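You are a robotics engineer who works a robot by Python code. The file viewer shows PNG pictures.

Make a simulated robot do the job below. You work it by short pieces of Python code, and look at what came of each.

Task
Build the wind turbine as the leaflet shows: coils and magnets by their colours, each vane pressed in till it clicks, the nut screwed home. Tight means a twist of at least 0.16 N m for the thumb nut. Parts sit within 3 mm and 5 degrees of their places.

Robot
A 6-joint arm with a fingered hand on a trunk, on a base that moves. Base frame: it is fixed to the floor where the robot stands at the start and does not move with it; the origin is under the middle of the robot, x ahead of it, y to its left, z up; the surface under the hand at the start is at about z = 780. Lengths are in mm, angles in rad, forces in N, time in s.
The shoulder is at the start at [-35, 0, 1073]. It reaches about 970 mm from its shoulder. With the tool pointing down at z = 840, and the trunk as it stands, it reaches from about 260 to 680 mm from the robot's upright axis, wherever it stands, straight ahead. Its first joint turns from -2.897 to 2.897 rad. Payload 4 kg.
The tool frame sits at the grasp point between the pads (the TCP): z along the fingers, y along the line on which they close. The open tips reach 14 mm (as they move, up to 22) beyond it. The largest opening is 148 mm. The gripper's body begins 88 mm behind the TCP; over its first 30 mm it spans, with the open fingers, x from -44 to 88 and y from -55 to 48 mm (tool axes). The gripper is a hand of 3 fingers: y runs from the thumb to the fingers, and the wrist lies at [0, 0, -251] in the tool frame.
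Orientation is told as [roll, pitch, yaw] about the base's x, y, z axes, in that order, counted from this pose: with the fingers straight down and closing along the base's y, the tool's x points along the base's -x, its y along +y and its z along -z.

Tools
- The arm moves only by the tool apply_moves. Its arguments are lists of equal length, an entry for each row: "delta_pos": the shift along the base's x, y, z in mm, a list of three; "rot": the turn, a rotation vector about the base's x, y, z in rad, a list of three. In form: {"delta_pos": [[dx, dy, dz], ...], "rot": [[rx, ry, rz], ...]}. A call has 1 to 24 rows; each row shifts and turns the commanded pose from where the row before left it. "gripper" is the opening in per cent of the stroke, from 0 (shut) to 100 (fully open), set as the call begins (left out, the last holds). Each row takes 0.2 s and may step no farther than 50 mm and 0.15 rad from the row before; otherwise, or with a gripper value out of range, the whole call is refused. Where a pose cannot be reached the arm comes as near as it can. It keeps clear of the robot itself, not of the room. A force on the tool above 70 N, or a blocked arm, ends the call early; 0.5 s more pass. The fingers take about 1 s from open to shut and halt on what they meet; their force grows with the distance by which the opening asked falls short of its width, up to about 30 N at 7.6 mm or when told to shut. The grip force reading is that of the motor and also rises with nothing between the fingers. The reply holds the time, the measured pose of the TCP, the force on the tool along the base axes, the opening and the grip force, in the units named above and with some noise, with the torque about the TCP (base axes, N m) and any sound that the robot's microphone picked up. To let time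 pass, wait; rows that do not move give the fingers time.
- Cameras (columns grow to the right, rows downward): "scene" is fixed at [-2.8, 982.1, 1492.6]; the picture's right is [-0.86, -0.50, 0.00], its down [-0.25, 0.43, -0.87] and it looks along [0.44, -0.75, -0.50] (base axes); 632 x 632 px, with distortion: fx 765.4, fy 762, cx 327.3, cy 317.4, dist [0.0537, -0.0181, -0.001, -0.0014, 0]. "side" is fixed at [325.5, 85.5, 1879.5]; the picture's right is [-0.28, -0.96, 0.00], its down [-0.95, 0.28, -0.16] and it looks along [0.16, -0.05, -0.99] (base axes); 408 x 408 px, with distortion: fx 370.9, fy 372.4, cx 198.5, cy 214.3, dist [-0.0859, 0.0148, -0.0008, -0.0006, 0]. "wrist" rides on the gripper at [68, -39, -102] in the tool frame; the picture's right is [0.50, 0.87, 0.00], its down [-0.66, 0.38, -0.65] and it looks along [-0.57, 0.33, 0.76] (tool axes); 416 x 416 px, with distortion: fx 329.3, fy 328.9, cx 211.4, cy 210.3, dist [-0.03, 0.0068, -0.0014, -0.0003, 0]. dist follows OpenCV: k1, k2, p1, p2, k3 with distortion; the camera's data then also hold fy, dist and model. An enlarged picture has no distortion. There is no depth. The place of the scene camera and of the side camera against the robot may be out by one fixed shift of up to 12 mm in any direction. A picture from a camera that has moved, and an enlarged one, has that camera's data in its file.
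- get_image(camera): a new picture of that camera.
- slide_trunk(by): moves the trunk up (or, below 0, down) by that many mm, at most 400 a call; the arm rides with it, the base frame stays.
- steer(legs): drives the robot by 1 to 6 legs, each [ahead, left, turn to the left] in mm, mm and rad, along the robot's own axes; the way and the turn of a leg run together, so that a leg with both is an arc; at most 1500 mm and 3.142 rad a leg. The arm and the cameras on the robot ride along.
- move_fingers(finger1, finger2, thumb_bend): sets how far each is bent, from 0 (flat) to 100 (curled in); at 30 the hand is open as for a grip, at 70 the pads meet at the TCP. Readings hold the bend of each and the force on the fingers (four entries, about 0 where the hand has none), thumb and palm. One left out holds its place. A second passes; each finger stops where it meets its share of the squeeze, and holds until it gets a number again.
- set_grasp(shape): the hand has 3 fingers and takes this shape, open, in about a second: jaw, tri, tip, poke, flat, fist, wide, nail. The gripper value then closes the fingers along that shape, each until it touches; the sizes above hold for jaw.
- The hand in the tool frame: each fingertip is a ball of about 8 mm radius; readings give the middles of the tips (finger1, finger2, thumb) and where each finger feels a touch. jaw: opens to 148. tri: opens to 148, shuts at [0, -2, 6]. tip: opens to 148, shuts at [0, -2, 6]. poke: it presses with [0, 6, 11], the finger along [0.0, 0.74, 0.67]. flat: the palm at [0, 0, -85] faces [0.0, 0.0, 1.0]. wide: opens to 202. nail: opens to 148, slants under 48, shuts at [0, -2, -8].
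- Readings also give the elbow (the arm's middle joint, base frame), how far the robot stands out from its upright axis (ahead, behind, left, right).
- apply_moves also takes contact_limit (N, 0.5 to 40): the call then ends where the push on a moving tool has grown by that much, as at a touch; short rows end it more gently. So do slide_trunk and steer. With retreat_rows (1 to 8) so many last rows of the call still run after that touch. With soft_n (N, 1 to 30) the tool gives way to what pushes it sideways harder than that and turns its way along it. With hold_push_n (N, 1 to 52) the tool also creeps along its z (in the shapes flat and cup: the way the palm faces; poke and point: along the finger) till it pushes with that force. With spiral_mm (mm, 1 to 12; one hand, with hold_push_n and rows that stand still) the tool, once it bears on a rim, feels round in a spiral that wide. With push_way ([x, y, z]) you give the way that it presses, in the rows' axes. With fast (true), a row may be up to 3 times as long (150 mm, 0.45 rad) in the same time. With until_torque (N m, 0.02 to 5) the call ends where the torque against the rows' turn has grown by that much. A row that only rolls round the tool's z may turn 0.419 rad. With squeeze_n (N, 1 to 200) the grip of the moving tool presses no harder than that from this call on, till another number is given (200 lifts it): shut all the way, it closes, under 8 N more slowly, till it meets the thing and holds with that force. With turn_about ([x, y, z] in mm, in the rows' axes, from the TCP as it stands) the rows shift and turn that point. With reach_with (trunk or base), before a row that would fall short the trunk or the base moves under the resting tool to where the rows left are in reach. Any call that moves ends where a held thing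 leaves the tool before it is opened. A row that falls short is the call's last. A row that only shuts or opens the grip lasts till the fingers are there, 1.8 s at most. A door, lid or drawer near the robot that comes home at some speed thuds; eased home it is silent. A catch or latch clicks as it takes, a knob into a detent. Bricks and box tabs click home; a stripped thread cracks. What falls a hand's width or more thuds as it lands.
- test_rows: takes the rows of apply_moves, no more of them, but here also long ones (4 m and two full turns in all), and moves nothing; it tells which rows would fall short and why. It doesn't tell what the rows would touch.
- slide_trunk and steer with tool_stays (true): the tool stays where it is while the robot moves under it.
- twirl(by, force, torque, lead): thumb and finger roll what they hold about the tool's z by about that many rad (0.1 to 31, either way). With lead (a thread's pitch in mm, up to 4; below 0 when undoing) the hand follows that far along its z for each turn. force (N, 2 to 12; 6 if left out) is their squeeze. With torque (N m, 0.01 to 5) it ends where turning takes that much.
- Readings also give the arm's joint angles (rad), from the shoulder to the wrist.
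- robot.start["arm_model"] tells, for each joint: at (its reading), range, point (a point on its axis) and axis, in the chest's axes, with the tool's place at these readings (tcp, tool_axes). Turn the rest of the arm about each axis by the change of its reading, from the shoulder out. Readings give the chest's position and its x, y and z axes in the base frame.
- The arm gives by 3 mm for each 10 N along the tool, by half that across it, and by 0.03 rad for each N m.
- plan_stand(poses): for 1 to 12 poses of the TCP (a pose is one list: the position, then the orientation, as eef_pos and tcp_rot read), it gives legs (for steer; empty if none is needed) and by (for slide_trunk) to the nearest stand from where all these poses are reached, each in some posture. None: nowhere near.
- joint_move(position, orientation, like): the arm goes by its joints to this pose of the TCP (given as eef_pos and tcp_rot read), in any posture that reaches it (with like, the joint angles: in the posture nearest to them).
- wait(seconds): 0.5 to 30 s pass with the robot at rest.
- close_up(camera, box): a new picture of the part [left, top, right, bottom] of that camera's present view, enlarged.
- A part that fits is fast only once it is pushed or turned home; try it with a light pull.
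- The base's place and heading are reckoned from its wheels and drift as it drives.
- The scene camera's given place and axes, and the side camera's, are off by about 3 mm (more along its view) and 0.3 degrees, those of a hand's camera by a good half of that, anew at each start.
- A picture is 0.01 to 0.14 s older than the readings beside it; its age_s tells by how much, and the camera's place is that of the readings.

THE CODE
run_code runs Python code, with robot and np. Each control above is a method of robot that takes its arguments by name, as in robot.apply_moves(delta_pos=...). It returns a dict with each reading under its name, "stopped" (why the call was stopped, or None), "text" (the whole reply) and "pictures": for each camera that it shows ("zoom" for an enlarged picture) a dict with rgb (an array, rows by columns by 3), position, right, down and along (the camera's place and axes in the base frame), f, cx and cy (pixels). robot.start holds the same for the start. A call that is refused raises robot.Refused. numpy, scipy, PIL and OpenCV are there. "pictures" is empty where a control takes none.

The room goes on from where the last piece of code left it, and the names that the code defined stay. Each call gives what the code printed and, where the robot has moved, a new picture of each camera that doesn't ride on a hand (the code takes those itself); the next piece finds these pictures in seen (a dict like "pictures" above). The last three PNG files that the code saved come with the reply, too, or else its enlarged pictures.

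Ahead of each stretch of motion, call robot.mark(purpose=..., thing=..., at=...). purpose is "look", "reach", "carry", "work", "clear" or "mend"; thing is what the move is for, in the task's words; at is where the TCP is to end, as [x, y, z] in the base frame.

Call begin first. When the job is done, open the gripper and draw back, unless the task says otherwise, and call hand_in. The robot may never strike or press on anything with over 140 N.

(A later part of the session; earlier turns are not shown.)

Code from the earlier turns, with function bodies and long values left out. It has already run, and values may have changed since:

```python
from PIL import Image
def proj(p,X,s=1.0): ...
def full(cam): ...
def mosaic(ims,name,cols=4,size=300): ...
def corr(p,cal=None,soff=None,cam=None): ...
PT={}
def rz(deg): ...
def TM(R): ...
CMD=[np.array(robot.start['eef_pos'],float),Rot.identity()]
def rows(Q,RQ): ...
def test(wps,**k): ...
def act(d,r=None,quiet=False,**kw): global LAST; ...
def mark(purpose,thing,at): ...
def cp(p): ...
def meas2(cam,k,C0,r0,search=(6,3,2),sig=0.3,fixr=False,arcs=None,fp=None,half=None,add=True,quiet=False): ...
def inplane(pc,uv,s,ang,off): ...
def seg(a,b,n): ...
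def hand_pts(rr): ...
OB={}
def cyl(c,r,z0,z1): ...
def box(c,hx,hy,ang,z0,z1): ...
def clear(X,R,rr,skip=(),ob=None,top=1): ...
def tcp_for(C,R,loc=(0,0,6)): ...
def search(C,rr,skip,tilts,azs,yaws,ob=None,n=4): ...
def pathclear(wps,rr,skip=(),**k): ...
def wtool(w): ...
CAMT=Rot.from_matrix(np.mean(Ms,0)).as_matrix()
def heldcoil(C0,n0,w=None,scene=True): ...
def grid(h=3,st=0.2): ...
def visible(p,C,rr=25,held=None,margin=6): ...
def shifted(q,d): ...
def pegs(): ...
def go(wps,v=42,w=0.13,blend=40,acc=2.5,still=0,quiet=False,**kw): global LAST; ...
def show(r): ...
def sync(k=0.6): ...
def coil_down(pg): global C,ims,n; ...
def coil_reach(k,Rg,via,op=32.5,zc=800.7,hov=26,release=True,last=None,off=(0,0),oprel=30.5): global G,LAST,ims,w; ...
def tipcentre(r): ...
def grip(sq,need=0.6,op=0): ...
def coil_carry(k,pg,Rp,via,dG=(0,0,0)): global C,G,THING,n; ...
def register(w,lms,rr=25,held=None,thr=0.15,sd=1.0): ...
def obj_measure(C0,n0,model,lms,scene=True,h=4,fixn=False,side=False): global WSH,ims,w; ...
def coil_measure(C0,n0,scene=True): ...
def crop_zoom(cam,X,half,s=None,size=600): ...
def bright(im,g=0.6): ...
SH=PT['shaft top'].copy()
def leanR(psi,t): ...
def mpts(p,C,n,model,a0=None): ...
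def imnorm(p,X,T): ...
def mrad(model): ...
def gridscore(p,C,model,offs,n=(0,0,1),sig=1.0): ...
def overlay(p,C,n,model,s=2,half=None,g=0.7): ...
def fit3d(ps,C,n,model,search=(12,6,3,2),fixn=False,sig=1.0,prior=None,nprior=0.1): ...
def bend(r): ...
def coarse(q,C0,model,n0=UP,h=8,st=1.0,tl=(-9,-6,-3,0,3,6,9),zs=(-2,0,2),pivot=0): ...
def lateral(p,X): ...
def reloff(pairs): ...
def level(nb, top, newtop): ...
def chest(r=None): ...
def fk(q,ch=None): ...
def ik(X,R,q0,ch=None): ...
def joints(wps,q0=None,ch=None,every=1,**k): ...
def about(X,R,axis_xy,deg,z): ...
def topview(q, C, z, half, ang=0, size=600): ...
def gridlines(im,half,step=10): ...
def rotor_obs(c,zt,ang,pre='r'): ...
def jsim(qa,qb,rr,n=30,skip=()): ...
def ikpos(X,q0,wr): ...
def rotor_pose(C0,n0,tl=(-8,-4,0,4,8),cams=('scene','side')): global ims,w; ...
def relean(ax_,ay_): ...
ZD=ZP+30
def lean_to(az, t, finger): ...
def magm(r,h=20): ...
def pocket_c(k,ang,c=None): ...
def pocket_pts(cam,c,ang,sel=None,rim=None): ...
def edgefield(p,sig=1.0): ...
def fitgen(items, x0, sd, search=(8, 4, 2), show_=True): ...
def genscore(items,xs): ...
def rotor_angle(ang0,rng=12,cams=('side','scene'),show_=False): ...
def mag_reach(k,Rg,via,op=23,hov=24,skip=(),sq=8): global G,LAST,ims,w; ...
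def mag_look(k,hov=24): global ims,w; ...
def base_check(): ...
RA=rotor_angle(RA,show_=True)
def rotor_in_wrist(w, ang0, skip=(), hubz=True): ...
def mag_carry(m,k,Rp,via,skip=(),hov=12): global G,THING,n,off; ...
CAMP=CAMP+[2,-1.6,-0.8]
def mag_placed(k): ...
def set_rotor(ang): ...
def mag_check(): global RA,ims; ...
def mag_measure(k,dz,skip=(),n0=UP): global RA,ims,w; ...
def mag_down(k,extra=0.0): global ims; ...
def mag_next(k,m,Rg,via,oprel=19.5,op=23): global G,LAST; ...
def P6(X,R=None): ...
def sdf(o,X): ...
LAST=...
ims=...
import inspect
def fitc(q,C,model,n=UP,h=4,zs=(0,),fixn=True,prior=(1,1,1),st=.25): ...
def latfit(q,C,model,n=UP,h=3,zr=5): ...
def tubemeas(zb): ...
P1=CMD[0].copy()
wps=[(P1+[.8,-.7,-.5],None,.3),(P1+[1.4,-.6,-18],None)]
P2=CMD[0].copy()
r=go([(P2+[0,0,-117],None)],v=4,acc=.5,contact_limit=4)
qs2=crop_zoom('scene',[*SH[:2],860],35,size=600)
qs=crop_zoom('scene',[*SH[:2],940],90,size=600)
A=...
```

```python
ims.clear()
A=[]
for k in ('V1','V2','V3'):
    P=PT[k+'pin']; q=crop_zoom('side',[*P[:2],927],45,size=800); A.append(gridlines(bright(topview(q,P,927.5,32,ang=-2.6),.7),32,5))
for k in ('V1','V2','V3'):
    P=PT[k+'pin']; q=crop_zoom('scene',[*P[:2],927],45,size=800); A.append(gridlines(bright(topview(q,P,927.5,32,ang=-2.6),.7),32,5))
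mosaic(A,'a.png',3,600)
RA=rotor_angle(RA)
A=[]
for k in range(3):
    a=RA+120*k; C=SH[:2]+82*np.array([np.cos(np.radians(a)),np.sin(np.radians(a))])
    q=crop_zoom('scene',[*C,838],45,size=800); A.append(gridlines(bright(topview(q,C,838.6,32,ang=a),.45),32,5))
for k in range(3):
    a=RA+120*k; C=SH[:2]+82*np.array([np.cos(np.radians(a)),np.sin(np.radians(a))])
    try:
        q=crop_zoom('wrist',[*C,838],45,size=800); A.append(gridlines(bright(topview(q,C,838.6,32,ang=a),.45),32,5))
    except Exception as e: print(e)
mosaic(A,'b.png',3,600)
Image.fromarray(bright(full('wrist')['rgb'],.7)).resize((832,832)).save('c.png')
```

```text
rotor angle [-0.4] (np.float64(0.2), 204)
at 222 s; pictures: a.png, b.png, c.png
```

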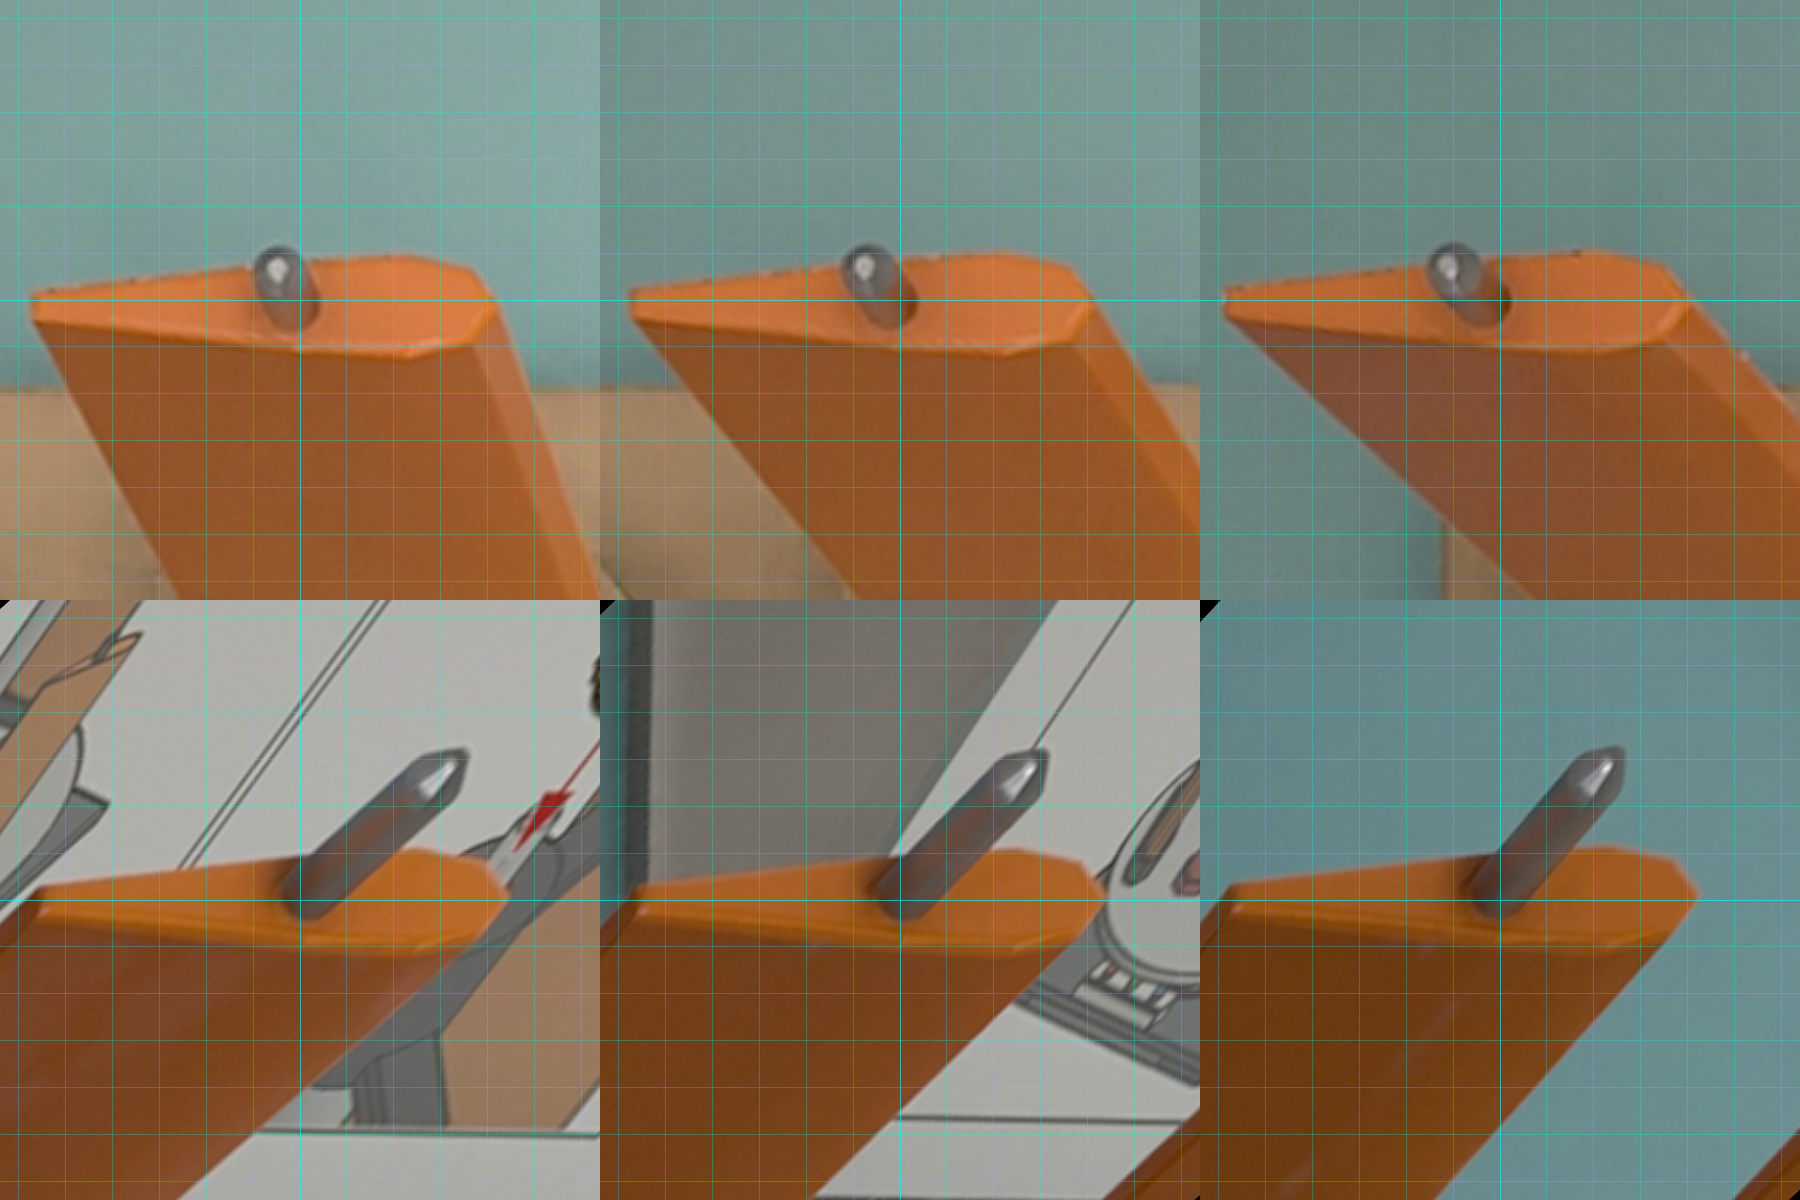

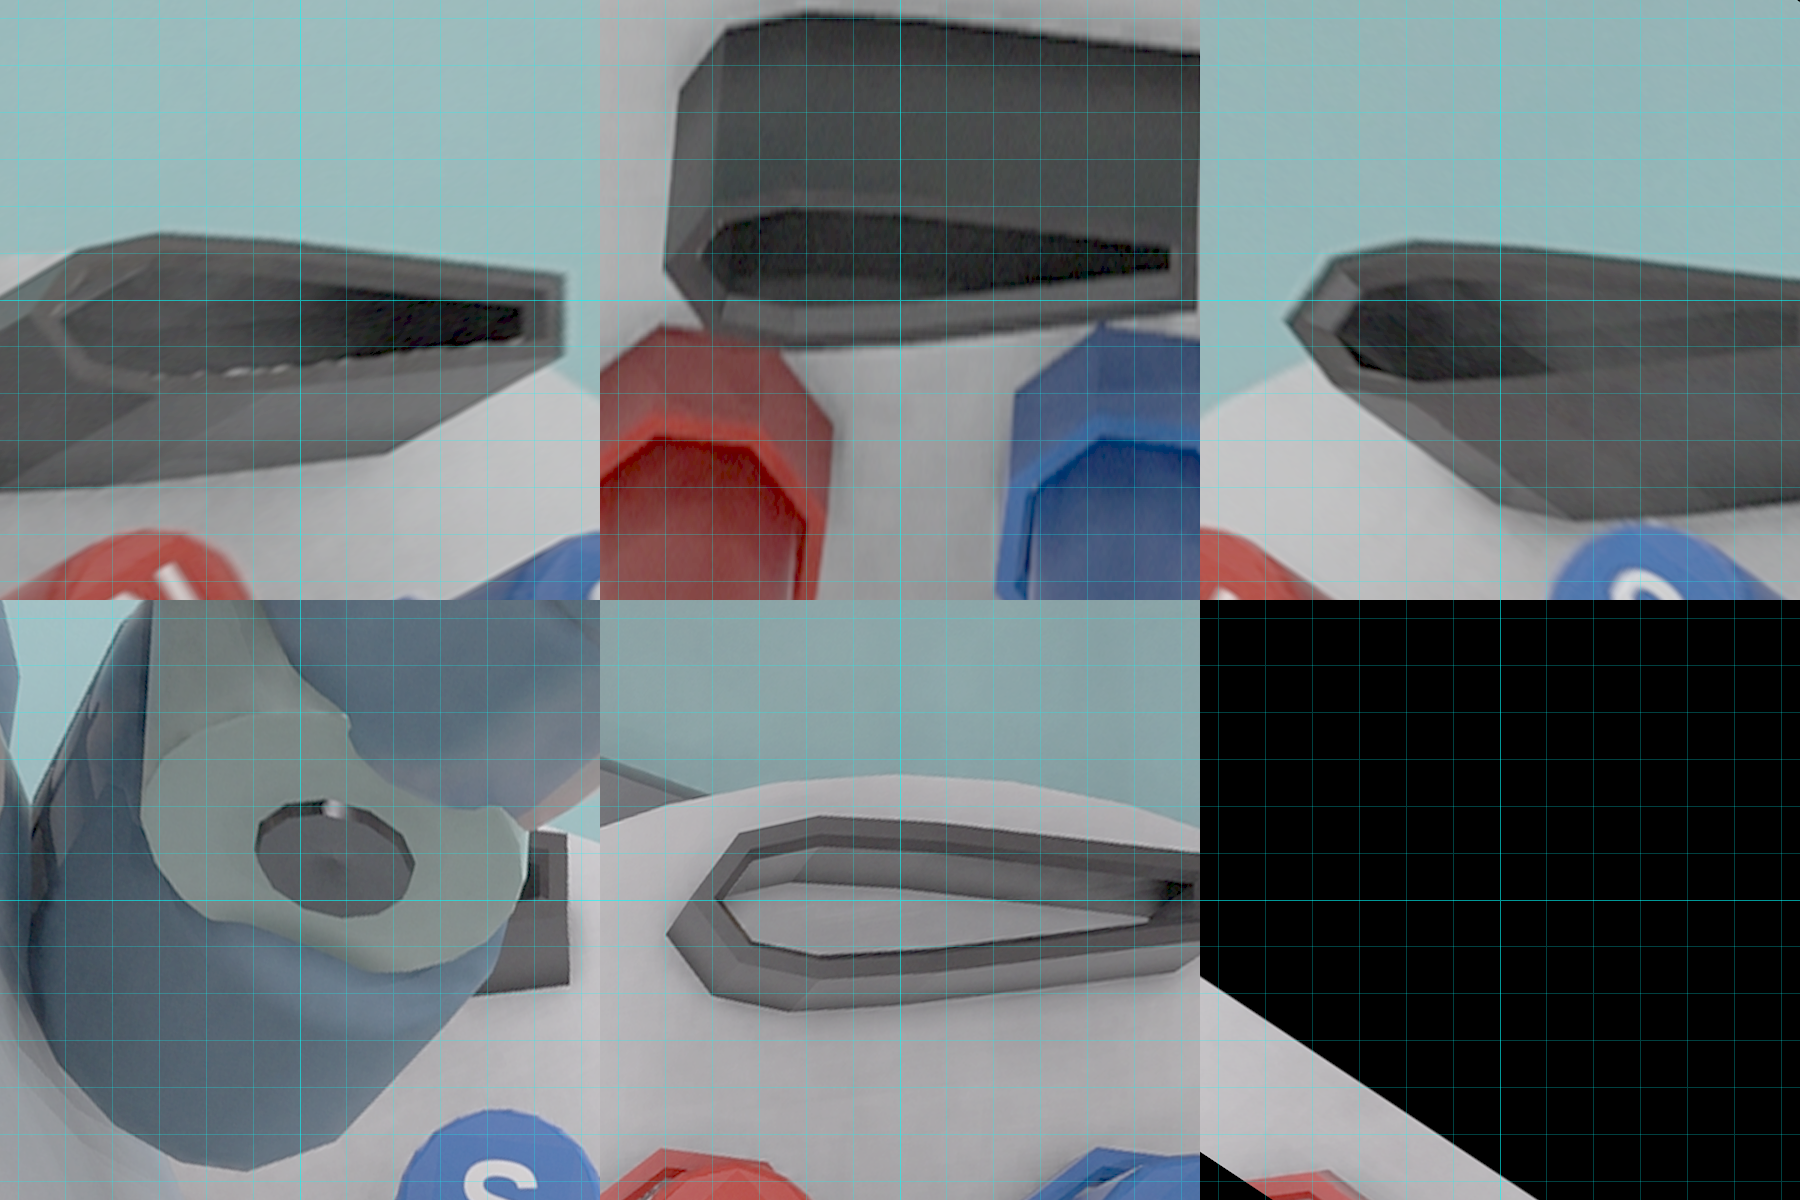

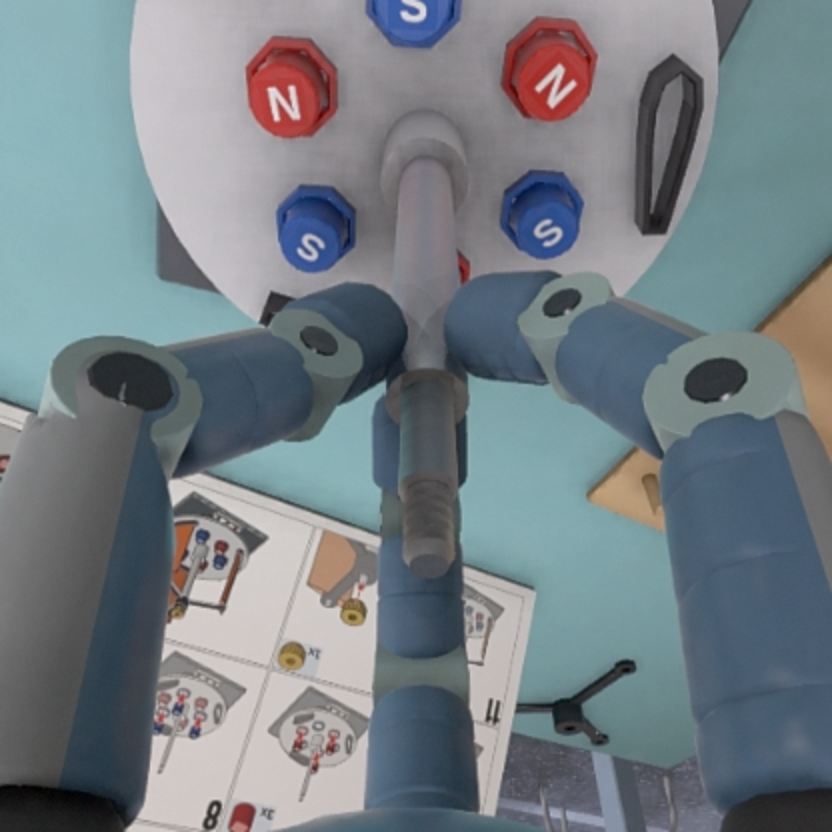

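```python
a=RA+120; C=SH[:2]+82*np.array([np.cos(np.radians(a)),np.sin(np.radians(a))])
q=crop_zoom('wrist',[*C,833],40,size=900); q2=crop_zoom('scene',[*C,833],36,size=900)
mosaic([bright(q['rgb'],.45),bright(q2['rgb'],.4)],'a.png',2,900)
print(rotor_in_wrist(cp(full('wrist')),RA))
```

```text
rotor in wrist view [ 3.15  2.47  1.08 -0.26] (np.float64(0.055), 279)
[ 3.15  2.47  1.08 -0.26]
at 222 s; pictures: a.png
```

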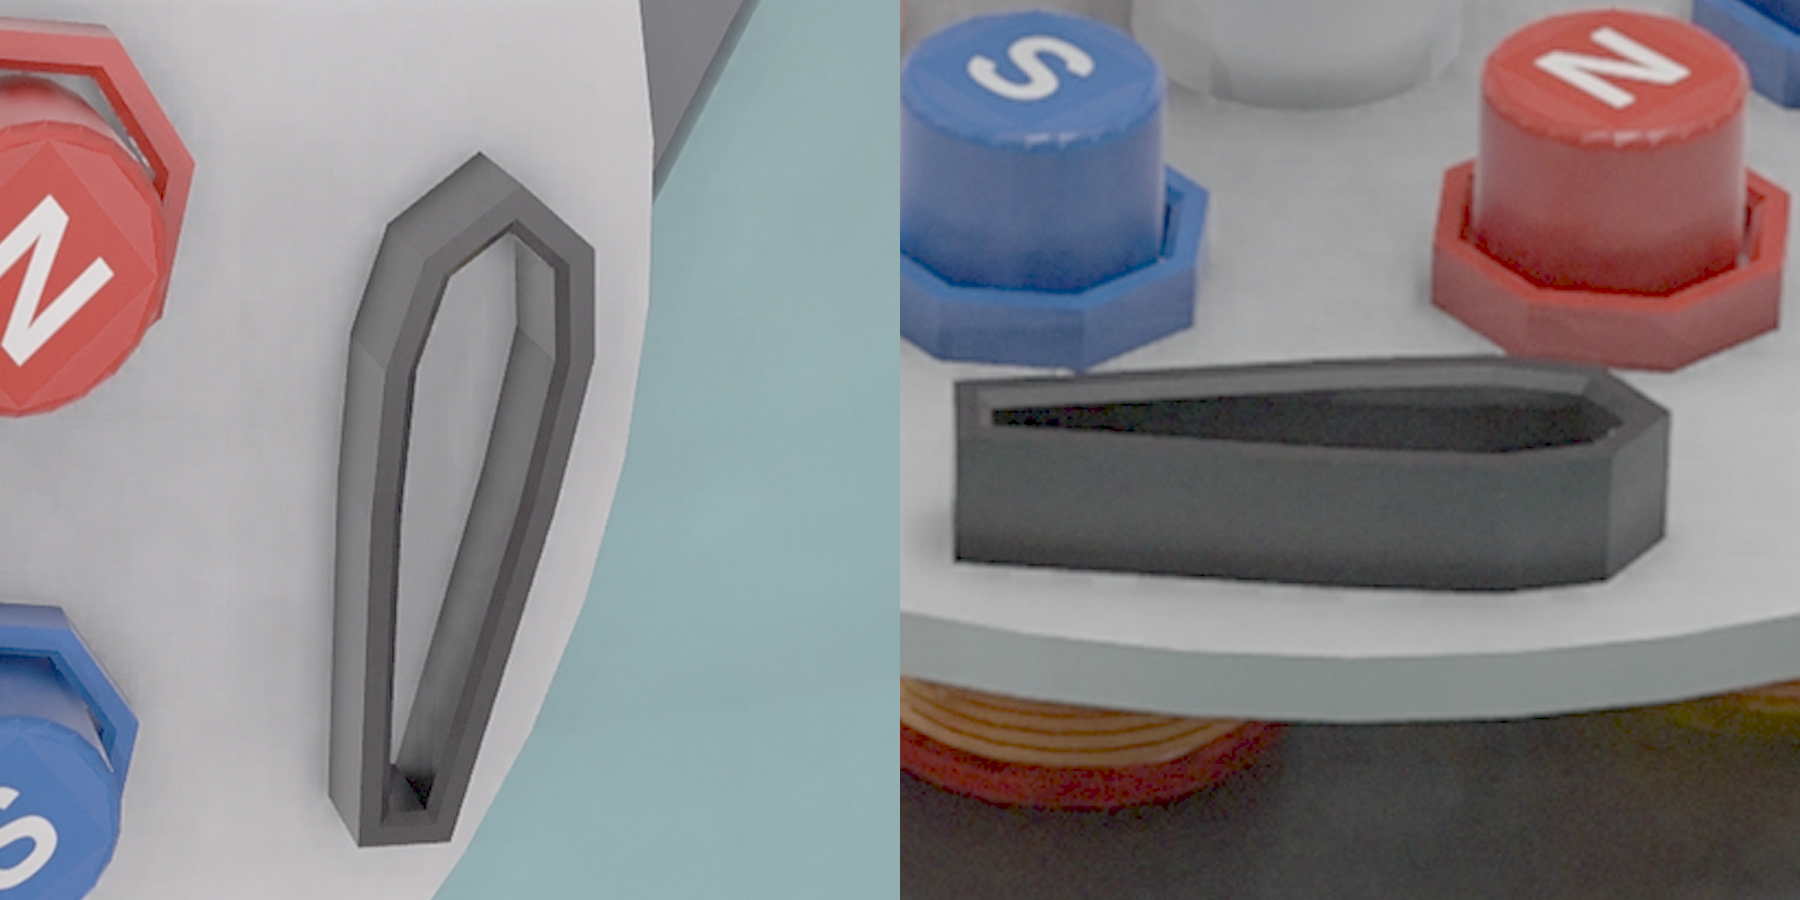

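```python
def vpoly(p=(22,19,4,12,5.5,-.5,4.9,-28,1.5)):
    h=[(p[0],0),(p[1],p[2]),(p[3],p[4]),(p[5],p[6]),(p[7],p[8])]; return np.array(h+[(t,-w) for t,w in h[:0:-1]],float)   # counter-clockwise
def offpoly(P,d):
    E=np.roll(P,-1,0)-P; N=np.c_[E[:,1],-E[:,0]]/np.linalg.norm(E,axis=1)[:,None]; N0=np.roll(N,1,0)
    return P+d*(N+N0)/(1+(N*N0).sum(1))[:,None]
def frame(yaw,tx=0,ty=0):
    n=np.array([np.tan(np.radians(tx)),np.tan(np.radians(ty)),1]); n/=np.linalg.norm(n); e=np.array([np.cos(np.radians(yaw)),np.sin(np.radians(yaw)),0]); e[2]=-(e@n)/n[2]; e/=np.linalg.norm(e)
    return np.array([e,np.cross(n,e),n]).T
def prism(cam,O,M,P,z0,z1,top='sil',bot=True,vz=None,step=1.2):
    # local points and tangents of the prism's outline as seen from cam
    c=M.T@(cam-O); E=np.roll(P,-1,0)-P; N=np.c_[E[:,1],-E[:,0]]; vis=((c[:2]-P)*N).sum(1)>0; X=[];T=[]
    for i in range(len(P)):
        L=np.linalg.norm(E[i]); m=max(2,int(L/step)); s=(np.arange(m)+.5)/m; s=s[(s*L>.6)&(s*L<L-.6)]; S=P[i]+s[:,None]*E[i]; t=np.tile(np.r_[E[i]/L,0],(len(s),1))
        if vis[i] and bot: X.append(np.c_[S,np.full(len(s),z0)]); T.append(t)
        if top=='all' or (top=='sil' and not vis[i]): X.append(np.c_[S,np.full(len(s),z1)]); T.append(t)
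        if vis[i]!=vis[i-1] and vz!=0:
            a,b=vz or (z0+1,z1-1); z=np.linspace(a,b,int(np.clip(abs(b-a)/step,4,40))); X.append(np.c_[np.tile(P[i],(len(z),1)),z]); T.append(np.tile([0,0,1.],(len(z),1)))
    return np.vstack(X),np.vstack(T)
ims.clear()
# vane outline from the side view
items=[]
for j,k in enumerate(('V1','V2','V3')):
    Pp=PT[k+'pin']; q=crop_zoom('side',[*Pp[:2],927],40,size=700)
    def f(x,q=q,Pp=Pp,j=j):
        P=vpoly([22,x[0],x[1],x[2],x[3],x[4],x[5],x[6],x[7]]); O=np.array([Pp[0]+x[8+3*j],Pp[1]+x[9+3*j],927.5]); M=frame(-92.6+x[10+3*j]); X=[];T=[]
        for i in range(9):
            s=np.linspace(.15,.85,[4,6,6,14,2,14,6,6,4][i]); e=P[(i+1)%9]-P[i]; X.append(np.c_[P[i]+s[:,None]*e,0*s]); T.append(np.tile(np.r_[e/np.linalg.norm(e),0],(len(s),1)))
        return O+np.vstack(X)@M.T,np.vstack(T)@M.T
    items.append((q,f))
x,e=fitgen(items,[19,4,12,5.5,-.5,4.9,-28,1.5]+[-.5,.7,0]*3,np.array([1,1,1,1,1,1,1,1]+[2,2,2]*3),search=(6,3,2)); print(x,e)
mosaic(ims,'a.png',3,600)
```

```text
[ 18.83   3.91  11.96   5.45   0.16   4.7  -27.92   1.48  -0.59   0.72  -0.08  -0.34   0.94  -0.09  -0.22   1.51  -0.09] (np.float64(0.04), 160)
at 222 s; pictures: a.png
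```

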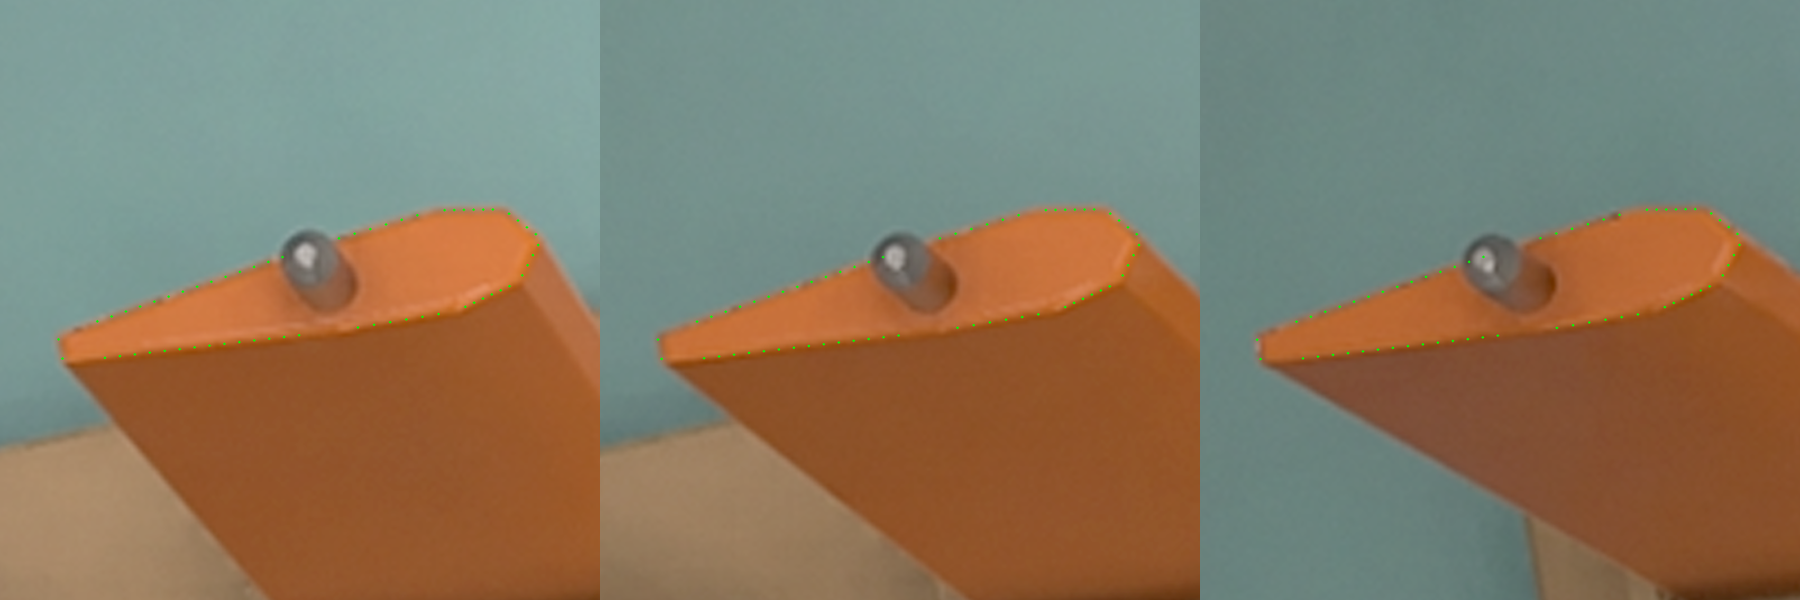

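```python
VP=vpoly((22,19,4,12,5.5,0,4.75,-28,1.5))
def slot_frame(k,ang,Rs=82,ts=0,c=None):
    a=np.radians(ang+120*k); er=np.array([np.cos(a),np.sin(a),0]); et=np.array([-np.sin(a),np.cos(a),0]); c=np.array([*SH[:2],ZD]) if c is None else c
    return c+Rs*er+ts*et,frame(ang+120*k+90)
ims.clear(); items=[]
for k in range(3):
    O,M=slot_frame(k,RA); q=crop_zoom('scene',O+[0,0,6],40,size=700)
    def f(x,q=q,k=k,O0=O,M0=M):
        O,M=slot_frame(k,x[4],x[0],x[1],np.array([SH[0]+x[5],SH[1]+x[6],ZD+1])); X,T=prism(q['position'],O0,M0,offpoly(VP,2.8),0,12)
        # same points, other size
        X=X.copy(); X[:,2]*=x[3]/12; Nn=np.c_[T[:,1],-T[:,0],0*T[:,0]]; v=np.abs(T[:,2])>.5
        X+=Nn*(x[2]-2.8)
        return O+X@M.T,T@M.T
    items.append((q,f))
x,e=fitgen(items,[82,0,2.8,12,RA,0,0],np.array([2,2,1,2,.05,1,1]),search=(12,6,3,2)); print(x,e)
O,M=slot_frame(1,RA); q=crop_zoom('wrist',O+[0,0,6],40,size=700)
def f(x,q=q,O0=O,M0=M):
    O,M=slot_frame(1,x[4],x[0],x[1],np.array([SH[0]+3.15,SH[1]+2.47,ZD+1.08])); X,T=prism(q['position'],O0,M0,offpoly(VP,2.8),0,12)
    X=X.copy(); X[:,2]*=x[3]/12; Nn=np.c_[T[:,1],-T[:,0],0*T[:,0]]; X+=Nn*(x[2]-2.8)
    return O+X@M.T,T@M.T
x,e=fitgen([(q,f)],[82,0,2.8,12,-.26],np.array([2,2,1,2,.5]),search=(12,6,3,2)); print(x,e)
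mosaic(ims,'a.png',2,600)
```

```text
[81.89 -0.15  3.28 11.67 -0.48 -0.27  1.13] (np.float64(0.022), 304)
[82.04 -0.23  3.31 11.82 -0.29] (np.float64(0.019), 103)
at 222 s; pictures: a.png
```

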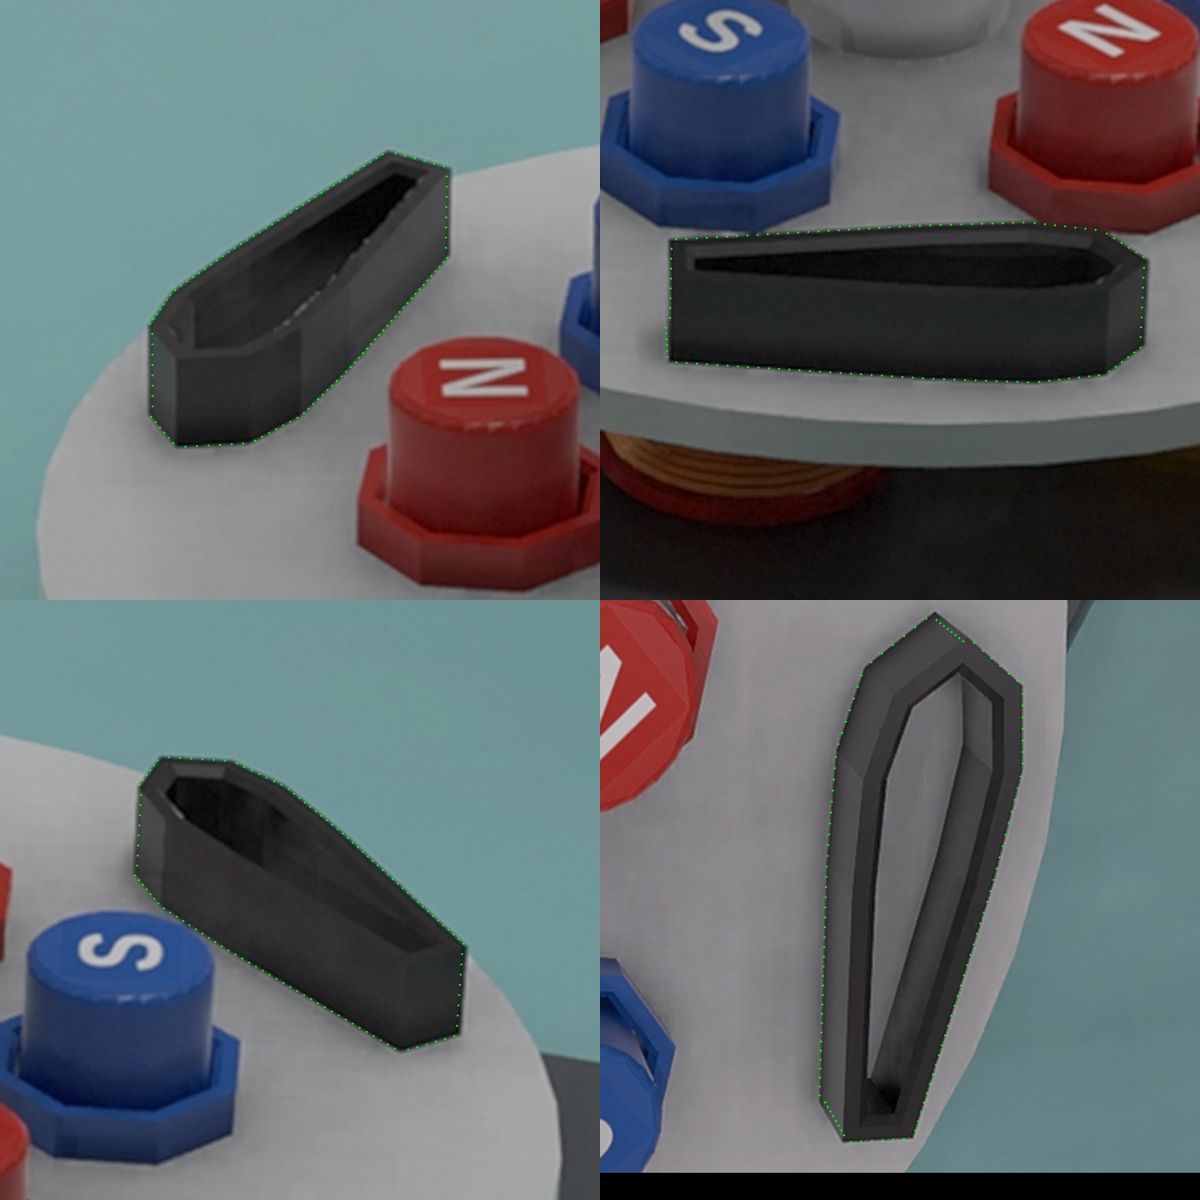

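```python
OB['tube']=cyl(SH,8,854,964.6); OB['dowel']=cyl([634,134.5],5,788,815)
VO={'V1':np.array([637.2,194.2,927.8]),'V2':np.array([641.2,279.2,927.8]),'V3':np.array([645.0,364.0,927.8])}
def vane_grasp(O,phi,t0=4,w0=4.5,dl=3,gap=1.5):
    M=frame(phi); return O+M@np.array([t0,w0,12+gap-85]),rz(phi+dl)
G,RG=vane_grasp(VO['V1'],-92.6); print(G)
H=G+[0,0,108]
P=CMD[0].copy()
wps=[(np.array([P[0],P[1],1042.]),None,25),(np.array([G[0]-15,G[1]-50,1020]),rz(-85),50),(H,RG)]
pathclear(wps,36); pathclear(wps+[(G,None)],36,skip=('V1p',)); print(clear(G,RG,36,top=4))
ok=test(wps+[(G,None)])
if ok:
    mark('clear','spacer tube',wps[0][0])
    act([[0,0,0]],gripper=24,quiet=True); print(LAST['gripper_width'],LAST['finger forces'],LAST['time_s'])
    mark('reach','vane',G)
    r=go(wps,gripper=38)
    w=cp(full('wrist')); Image.fromarray(bright(w['rgb'],.7)).resize((832,832),Image.BICUBIC).save('a.png')
```

```text
[641.51 190.   856.3 ]
clearance (18.0, 'tube', 'tip1', 0)
clearance (6.6, 'V1', 'tip1', 16)
[(0.3, 'V1p', 'palm'), (6.6, 'V1', 'tip1'), (15.9, 'V2', 'f1'), (31.7, 'V2p', 'cam')]
20 rows: every row is in reach
36.6 [0.0, 0.0, 0.0, 0.0, 0.1, 0.0] 223.6
t 227.7 pos [642.2, 188.3, 964.1] err [ 0.7 -1.7 -0.2] [0.1 0.2 0.3] F [-0.2, 0.3, -0.8] T [-0.01, 0.04, 0.01] w 56.4 gf 0.0 stop
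at 228 s; pictures: scene, side, a.png
```

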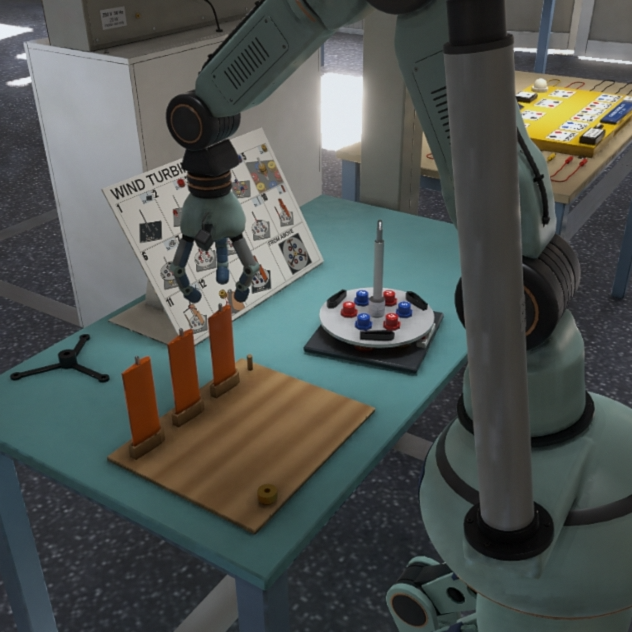

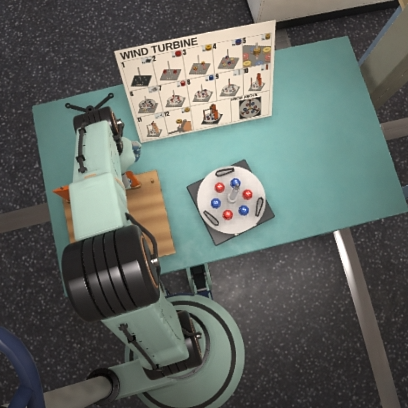

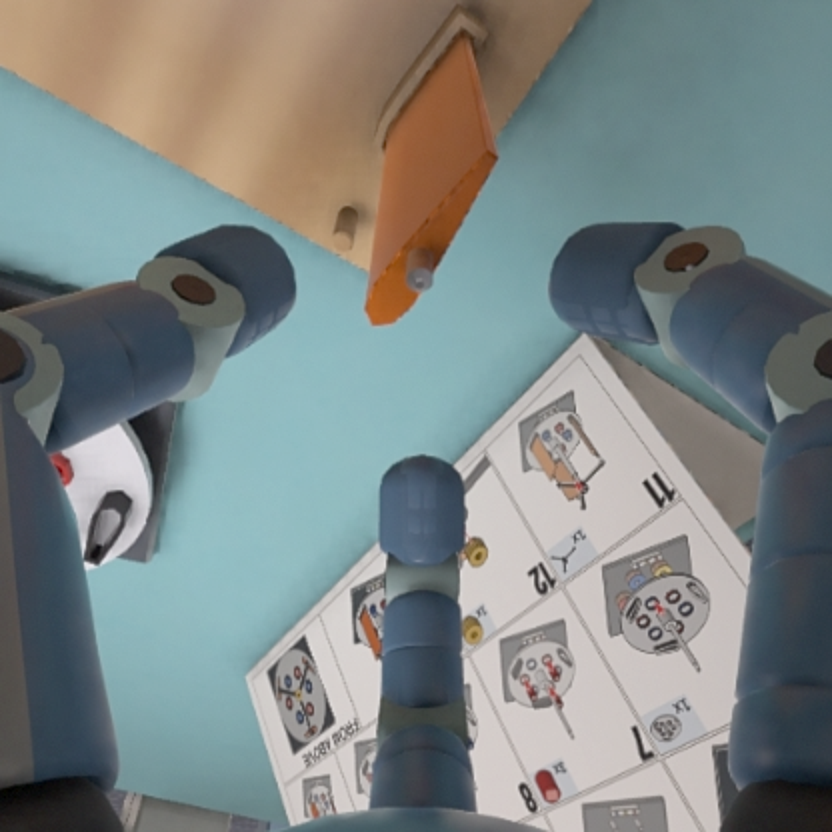

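```python
VH=140.
def vane_item(q,x0,top='sil',bot=True,vz=None,zo=0,pin=False,keep=None):
    # x=[x,y,z,yaw,tx,ty] of the point at height zo on the pin's axis
    M0=frame(*x0[3:6]); O0=np.array(x0[:3])-zo*M0[:,2]; X,T=prism(q['position'],O0,M0,VP,0,VH,top,bot,vz)
    if pin:
        Xp,Tp=mpts(q,O0+VH*M0[:,2],M0[:,2],[('s',2,8,2.95)]); X=np.vstack([X,(Xp-O0)@M0]); T=np.vstack([T,Tp@M0])
    if keep: m=keep(X); X=X[m]; T=T[m]
    X=X-[0,0,zo]
    def f(x):
        M=frame(*x[3:6]); return x[:3]+X@M.T,T@M.T
    return (q,f)
def vane_fit(items,x0,sd=(3,3,.3,3,1,1),h=4,st=1,search=(8,5,3,2),show_=True):
    x0=np.array(x0,float)
    if h:
        xs=[x0+[a,b,0,0,0,0] for a in np.arange(-h,h+.1,st) for b in np.arange(-h,h+.1,st)]; x0=xs[genscore(items,xs).argmax()]
    return fitgen(items,x0,np.array(sd,float),search=search,show_=show_)
def in_tool(q,X):
    p,M=wtool(q); return M.T@(np.array(X)-p)
def vane_hover(k):
    ims.clear(); x0=np.r_[VO[k],-92.6,0,0]
    q=crop_zoom('wrist',VO[k]-[0,0,35],55,size=800)
    x,e=vane_fit([vane_item(q,x0,bot=False,vz=(40,138),zo=VH)],x0,sd=(3,3,1.5,3,1,1)); print('wrist',x,e,'pin base in tool',in_tool(q,x[:3]),'wanted',TM(CMD[1]).T@(VO[k]-CMD[0]))
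    q2=crop_zoom('scene',VO[k]-[0,0,55],75,size=800)
    x2,e=vane_fit([vane_item(q2,x0,bot=False,vz=(40,138),zo=VH,pin=True)],x0,sd=(1,1,1.5,3,1,1),h=2); print('scene',x2,e)
    mosaic(ims,'a.png',2,600); return in_tool(q,x[:3])
vane_hover('V1')
```

```text
wrist [638.54 194.44 927.2  -92.23   0.06  -0.48] (np.float64(0.034), 108) pin base in tool [ 6.99 -5.16 37.25] wanted [ 4.23 -4.28 36.5 ]
scene [637.23 193.93 927.66 -92.01   0.16  -0.22] (np.float64(0.007), 130)
at 228 s; pictures: a.png
```

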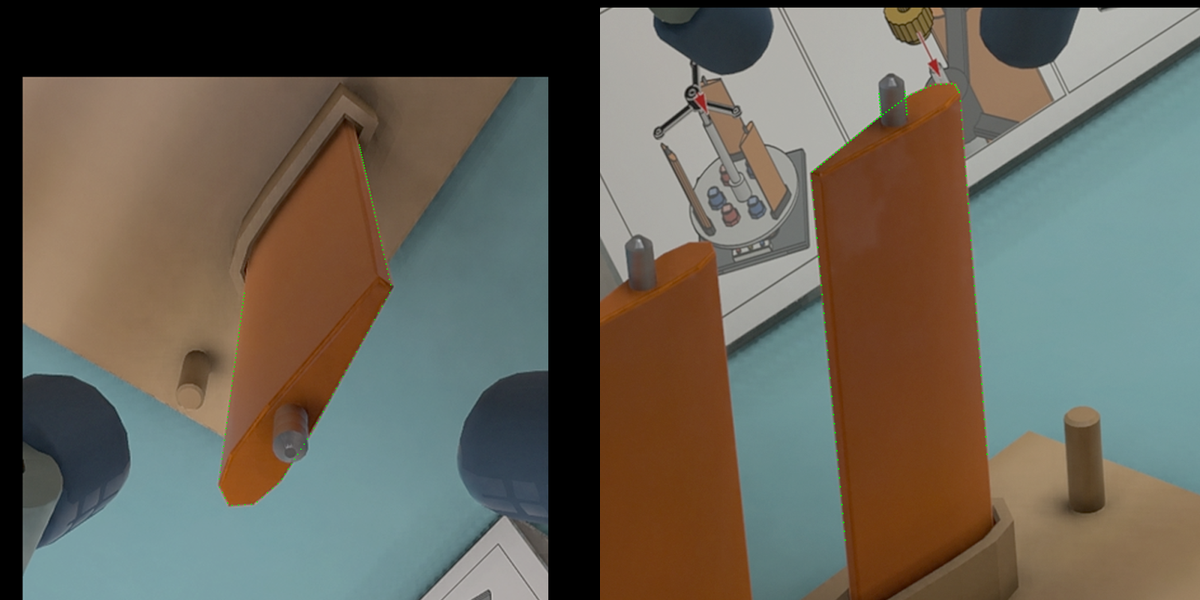

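```python
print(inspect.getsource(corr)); print(CAMP,CAMT)
w0=full('wrist'); print(wtool(w0)[0],wtool(cp(w0))[0],LAST['eef_pos'],CMD[0])
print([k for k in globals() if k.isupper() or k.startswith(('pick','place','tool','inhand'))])
```

```text
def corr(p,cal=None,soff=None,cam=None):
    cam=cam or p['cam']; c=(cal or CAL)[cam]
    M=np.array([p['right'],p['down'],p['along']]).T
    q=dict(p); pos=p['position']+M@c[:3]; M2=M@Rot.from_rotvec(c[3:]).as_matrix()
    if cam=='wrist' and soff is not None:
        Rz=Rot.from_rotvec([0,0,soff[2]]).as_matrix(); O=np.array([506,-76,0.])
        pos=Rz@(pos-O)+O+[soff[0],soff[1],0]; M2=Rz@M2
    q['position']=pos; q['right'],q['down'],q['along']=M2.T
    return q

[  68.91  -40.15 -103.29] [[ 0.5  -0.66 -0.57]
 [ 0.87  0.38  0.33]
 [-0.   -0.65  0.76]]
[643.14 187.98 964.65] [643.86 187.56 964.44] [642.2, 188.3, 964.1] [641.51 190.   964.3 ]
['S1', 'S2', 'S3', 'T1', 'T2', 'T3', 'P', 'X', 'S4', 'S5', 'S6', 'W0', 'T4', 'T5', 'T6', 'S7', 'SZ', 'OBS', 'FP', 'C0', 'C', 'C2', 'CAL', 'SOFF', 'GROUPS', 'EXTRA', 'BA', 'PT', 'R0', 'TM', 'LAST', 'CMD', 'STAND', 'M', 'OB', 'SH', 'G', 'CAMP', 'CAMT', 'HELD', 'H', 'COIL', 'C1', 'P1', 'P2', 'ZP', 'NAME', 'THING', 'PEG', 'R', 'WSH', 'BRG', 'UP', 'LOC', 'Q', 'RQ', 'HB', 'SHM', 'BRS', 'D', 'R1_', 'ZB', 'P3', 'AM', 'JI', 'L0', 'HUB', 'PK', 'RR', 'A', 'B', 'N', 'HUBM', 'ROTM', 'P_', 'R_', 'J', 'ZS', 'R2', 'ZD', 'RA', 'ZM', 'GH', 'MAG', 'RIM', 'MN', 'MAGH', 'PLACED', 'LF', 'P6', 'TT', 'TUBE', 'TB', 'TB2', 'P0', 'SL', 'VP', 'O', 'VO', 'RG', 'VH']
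at 228 s; pictures: none, as the robot has not moved
```

```python
G=G+[-.6,2.3,-.3]
r=go([(G+[0,0,75],None,10),(G,None)],v=36)
print(r['finger forces'],r['fingertips'])
r=grip(14)
w=cp(full('wrist')); 
mosaic([bright(w['rgb'],.7),bright(crop_zoom('scene',VO['V1']-[0,0,55],95,size=800)['rgb'],.7)],'a.png',2,800)
show(r); print(r['touch'],r['bend'])
```

```text
t 229.4 pos [641.8, 190.9, 856.3] err [ 0.9 -1.4  0.3] [0.1 0.2 0.3] F [0.0, 1.1, 0.2] T [0.04, 0.03, -0.02] w 56.4 gf 0.0 stop 
[0.0, 0.0, 0.0, 0.1, 0.0, 0.0] [[31.0, 17.9, 6.0], [-30.5, 17.8, 6.4], [0.4, -36.6, 5.6]]
grip t 231.9 w 14.1 gf 14.4 [[8.6, 7.6, 3.2], [-9.7, 8.3, 4.3], [0.3, -11.1, 5.1]] [6.5, 9.6, 0.1, 0.0, 15.5, 0.1] (array([-0.83,  0.59]), np.float64(11.74873916167202))
t 231.9 pos [641.7, 190.7, 856.4] err [ 0.8 -1.6  0.4] [0.1 0.3 0.2] F [-0.32, 0.01, 0.08] T [-0.05, 0.05, -0.04] w 14.1 gf 14.4 stop 
[[7.2, 3.9, 3.1], [-9.3, 2.9, 4.2], [0.2, -7.1, 6.1]] [69.0, 68.0, 67.0]
at 232 s; pictures: scene, side, a.png
```

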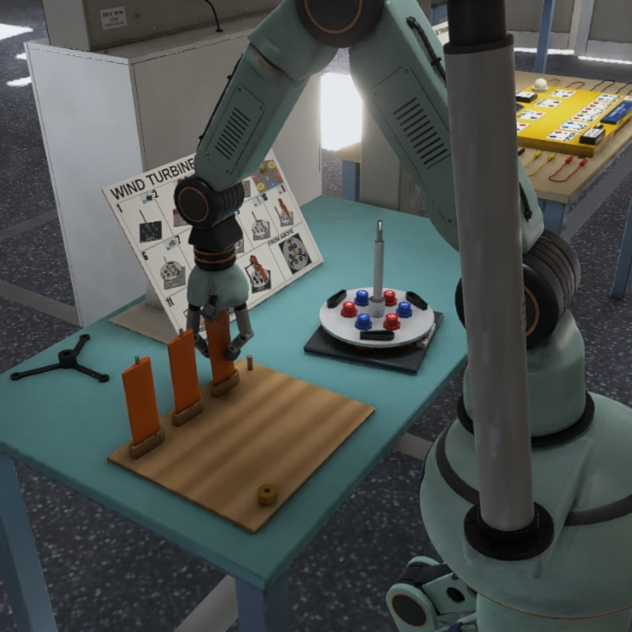

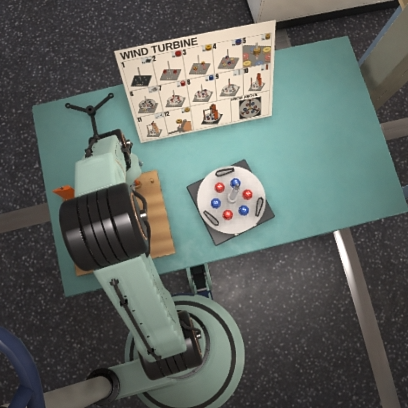

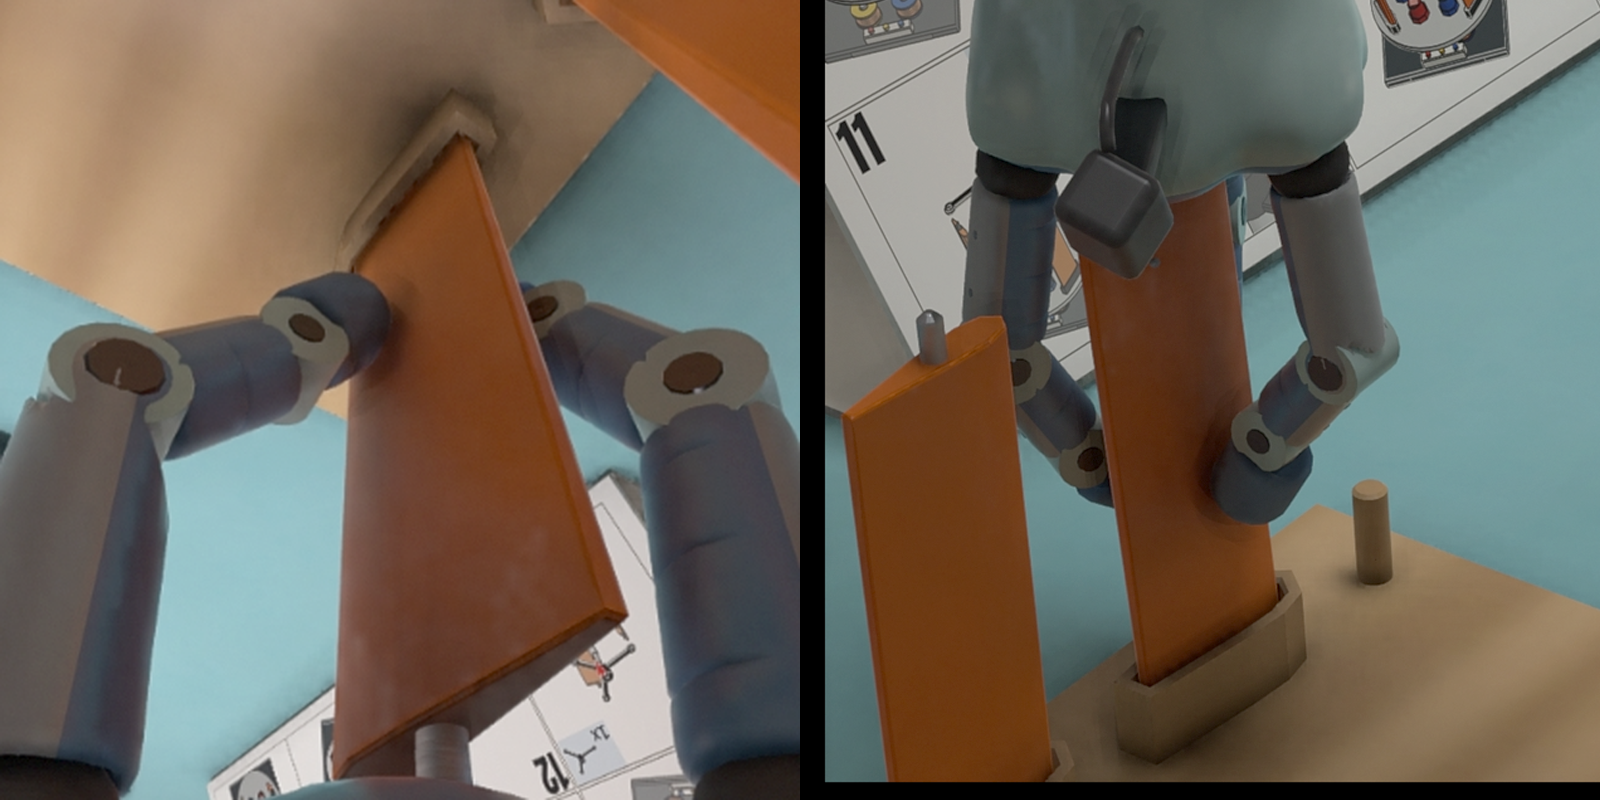

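```python
def atcmd(q):
    # the same wrist picture, placed at the commanded pose
    p,M=wtool(q); Mc=TM(CMD[1]); D=Mc@M.T; o=dict(q); o['position']=CMD[0]+D@(q['position']-p)
    for k in('right','down','along'): o[k]=D@np.array(q[k])
    return o
def wz(X,half,fp=None):
    # enlarged wrist picture round X (given in the commanded frame)
    w=fp or full('wrist'); wc=atcmd(cp(w)); X=np.array(X,float)
    u,v=proj(wc,X); n=416; h=min(max(n/12,half*wc['f']/((X-wc['position'])@wc['along'])),n/2); u=np.clip(u,h,n-h); v=np.clip(v,h,n-h)
    b=[int(round(u-h)),int(round(v-h))]; s=int(2*h); p=robot.close_up(camera='wrist',box=b+[min(b[0]+s,n),min(b[1]+s,n)])['pictures']['zoom']; p['cam']='wrist'
    return atcmd(cp(p))
def orange(q):
    a=q['rgb'].astype(float); return (a[...,0]-a[...,2])/(a.sum(2)+1)
def vane_in_hand(x0,bot=True,h=3,show_=True):
    x=np.array(x0,float); w=full('wrist')
    M=frame(*x[3:6]); qa=wz(x[:3]+M@[-3,0,22],42,w); qb=wz(x[:3]+M@[-3,0,112],36,w)
    for it in range(2):
        ia=vane_item(qa,x,top=None,bot=bot,vz=(2 if bot else 24,55),keep=lambda X:(X[:,0]<-10)|(X[:,2]<18)&(bot|(X[:,2]>1)))
        ib=vane_item(qb,x,top='sil',bot=False,vz=(85,138),keep=lambda X:(X[:,2]<139.5)|(X[:,0]<-8))
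        if it==0 and h:
            xs=[x+[a,b,0,0,0,0] for a in np.arange(-h,h+.1,1) for b in np.arange(-h,h+.1,1)]; xa=xs[genscore([ia],xs).argmax()]; xb=xs[genscore([ib],xs).argmax()]
            x=xa.copy(); x[4:6]+=np.degrees((xb[:2]-xa[:2])/110)
        x,e=fitgen([ia,ib],x,np.array([3,3,2,3,2,2.]),search=(12,8,5) if it==0 else (5,3,2),show_=show_ and it==1)
    M=frame(*x[3:6]); Mt=TM(CMD[1]); print('vane',x,e,'bottom in tool',Mt.T@(x[:3]-CMD[0]),'pin tip in tool',Mt.T@(x[:3]+M[:,2]*152-CMD[0])); return x
ims.clear()
x=vane_in_hand(np.r_[CMD[0][:2]+[-3.5,4],788,-91,0,0],bot=False)
mosaic(ims,'a.png',2,700)
```

```text
vane [637.28 195.22 785.43 -93.71   2.14   0.73] (np.float64(0.029), 103) bottom in tool [ 2.94 -3.61 70.57] pin tip in tool [  4.84   2.07 -81.31]
at 232 s; pictures: a.png
```

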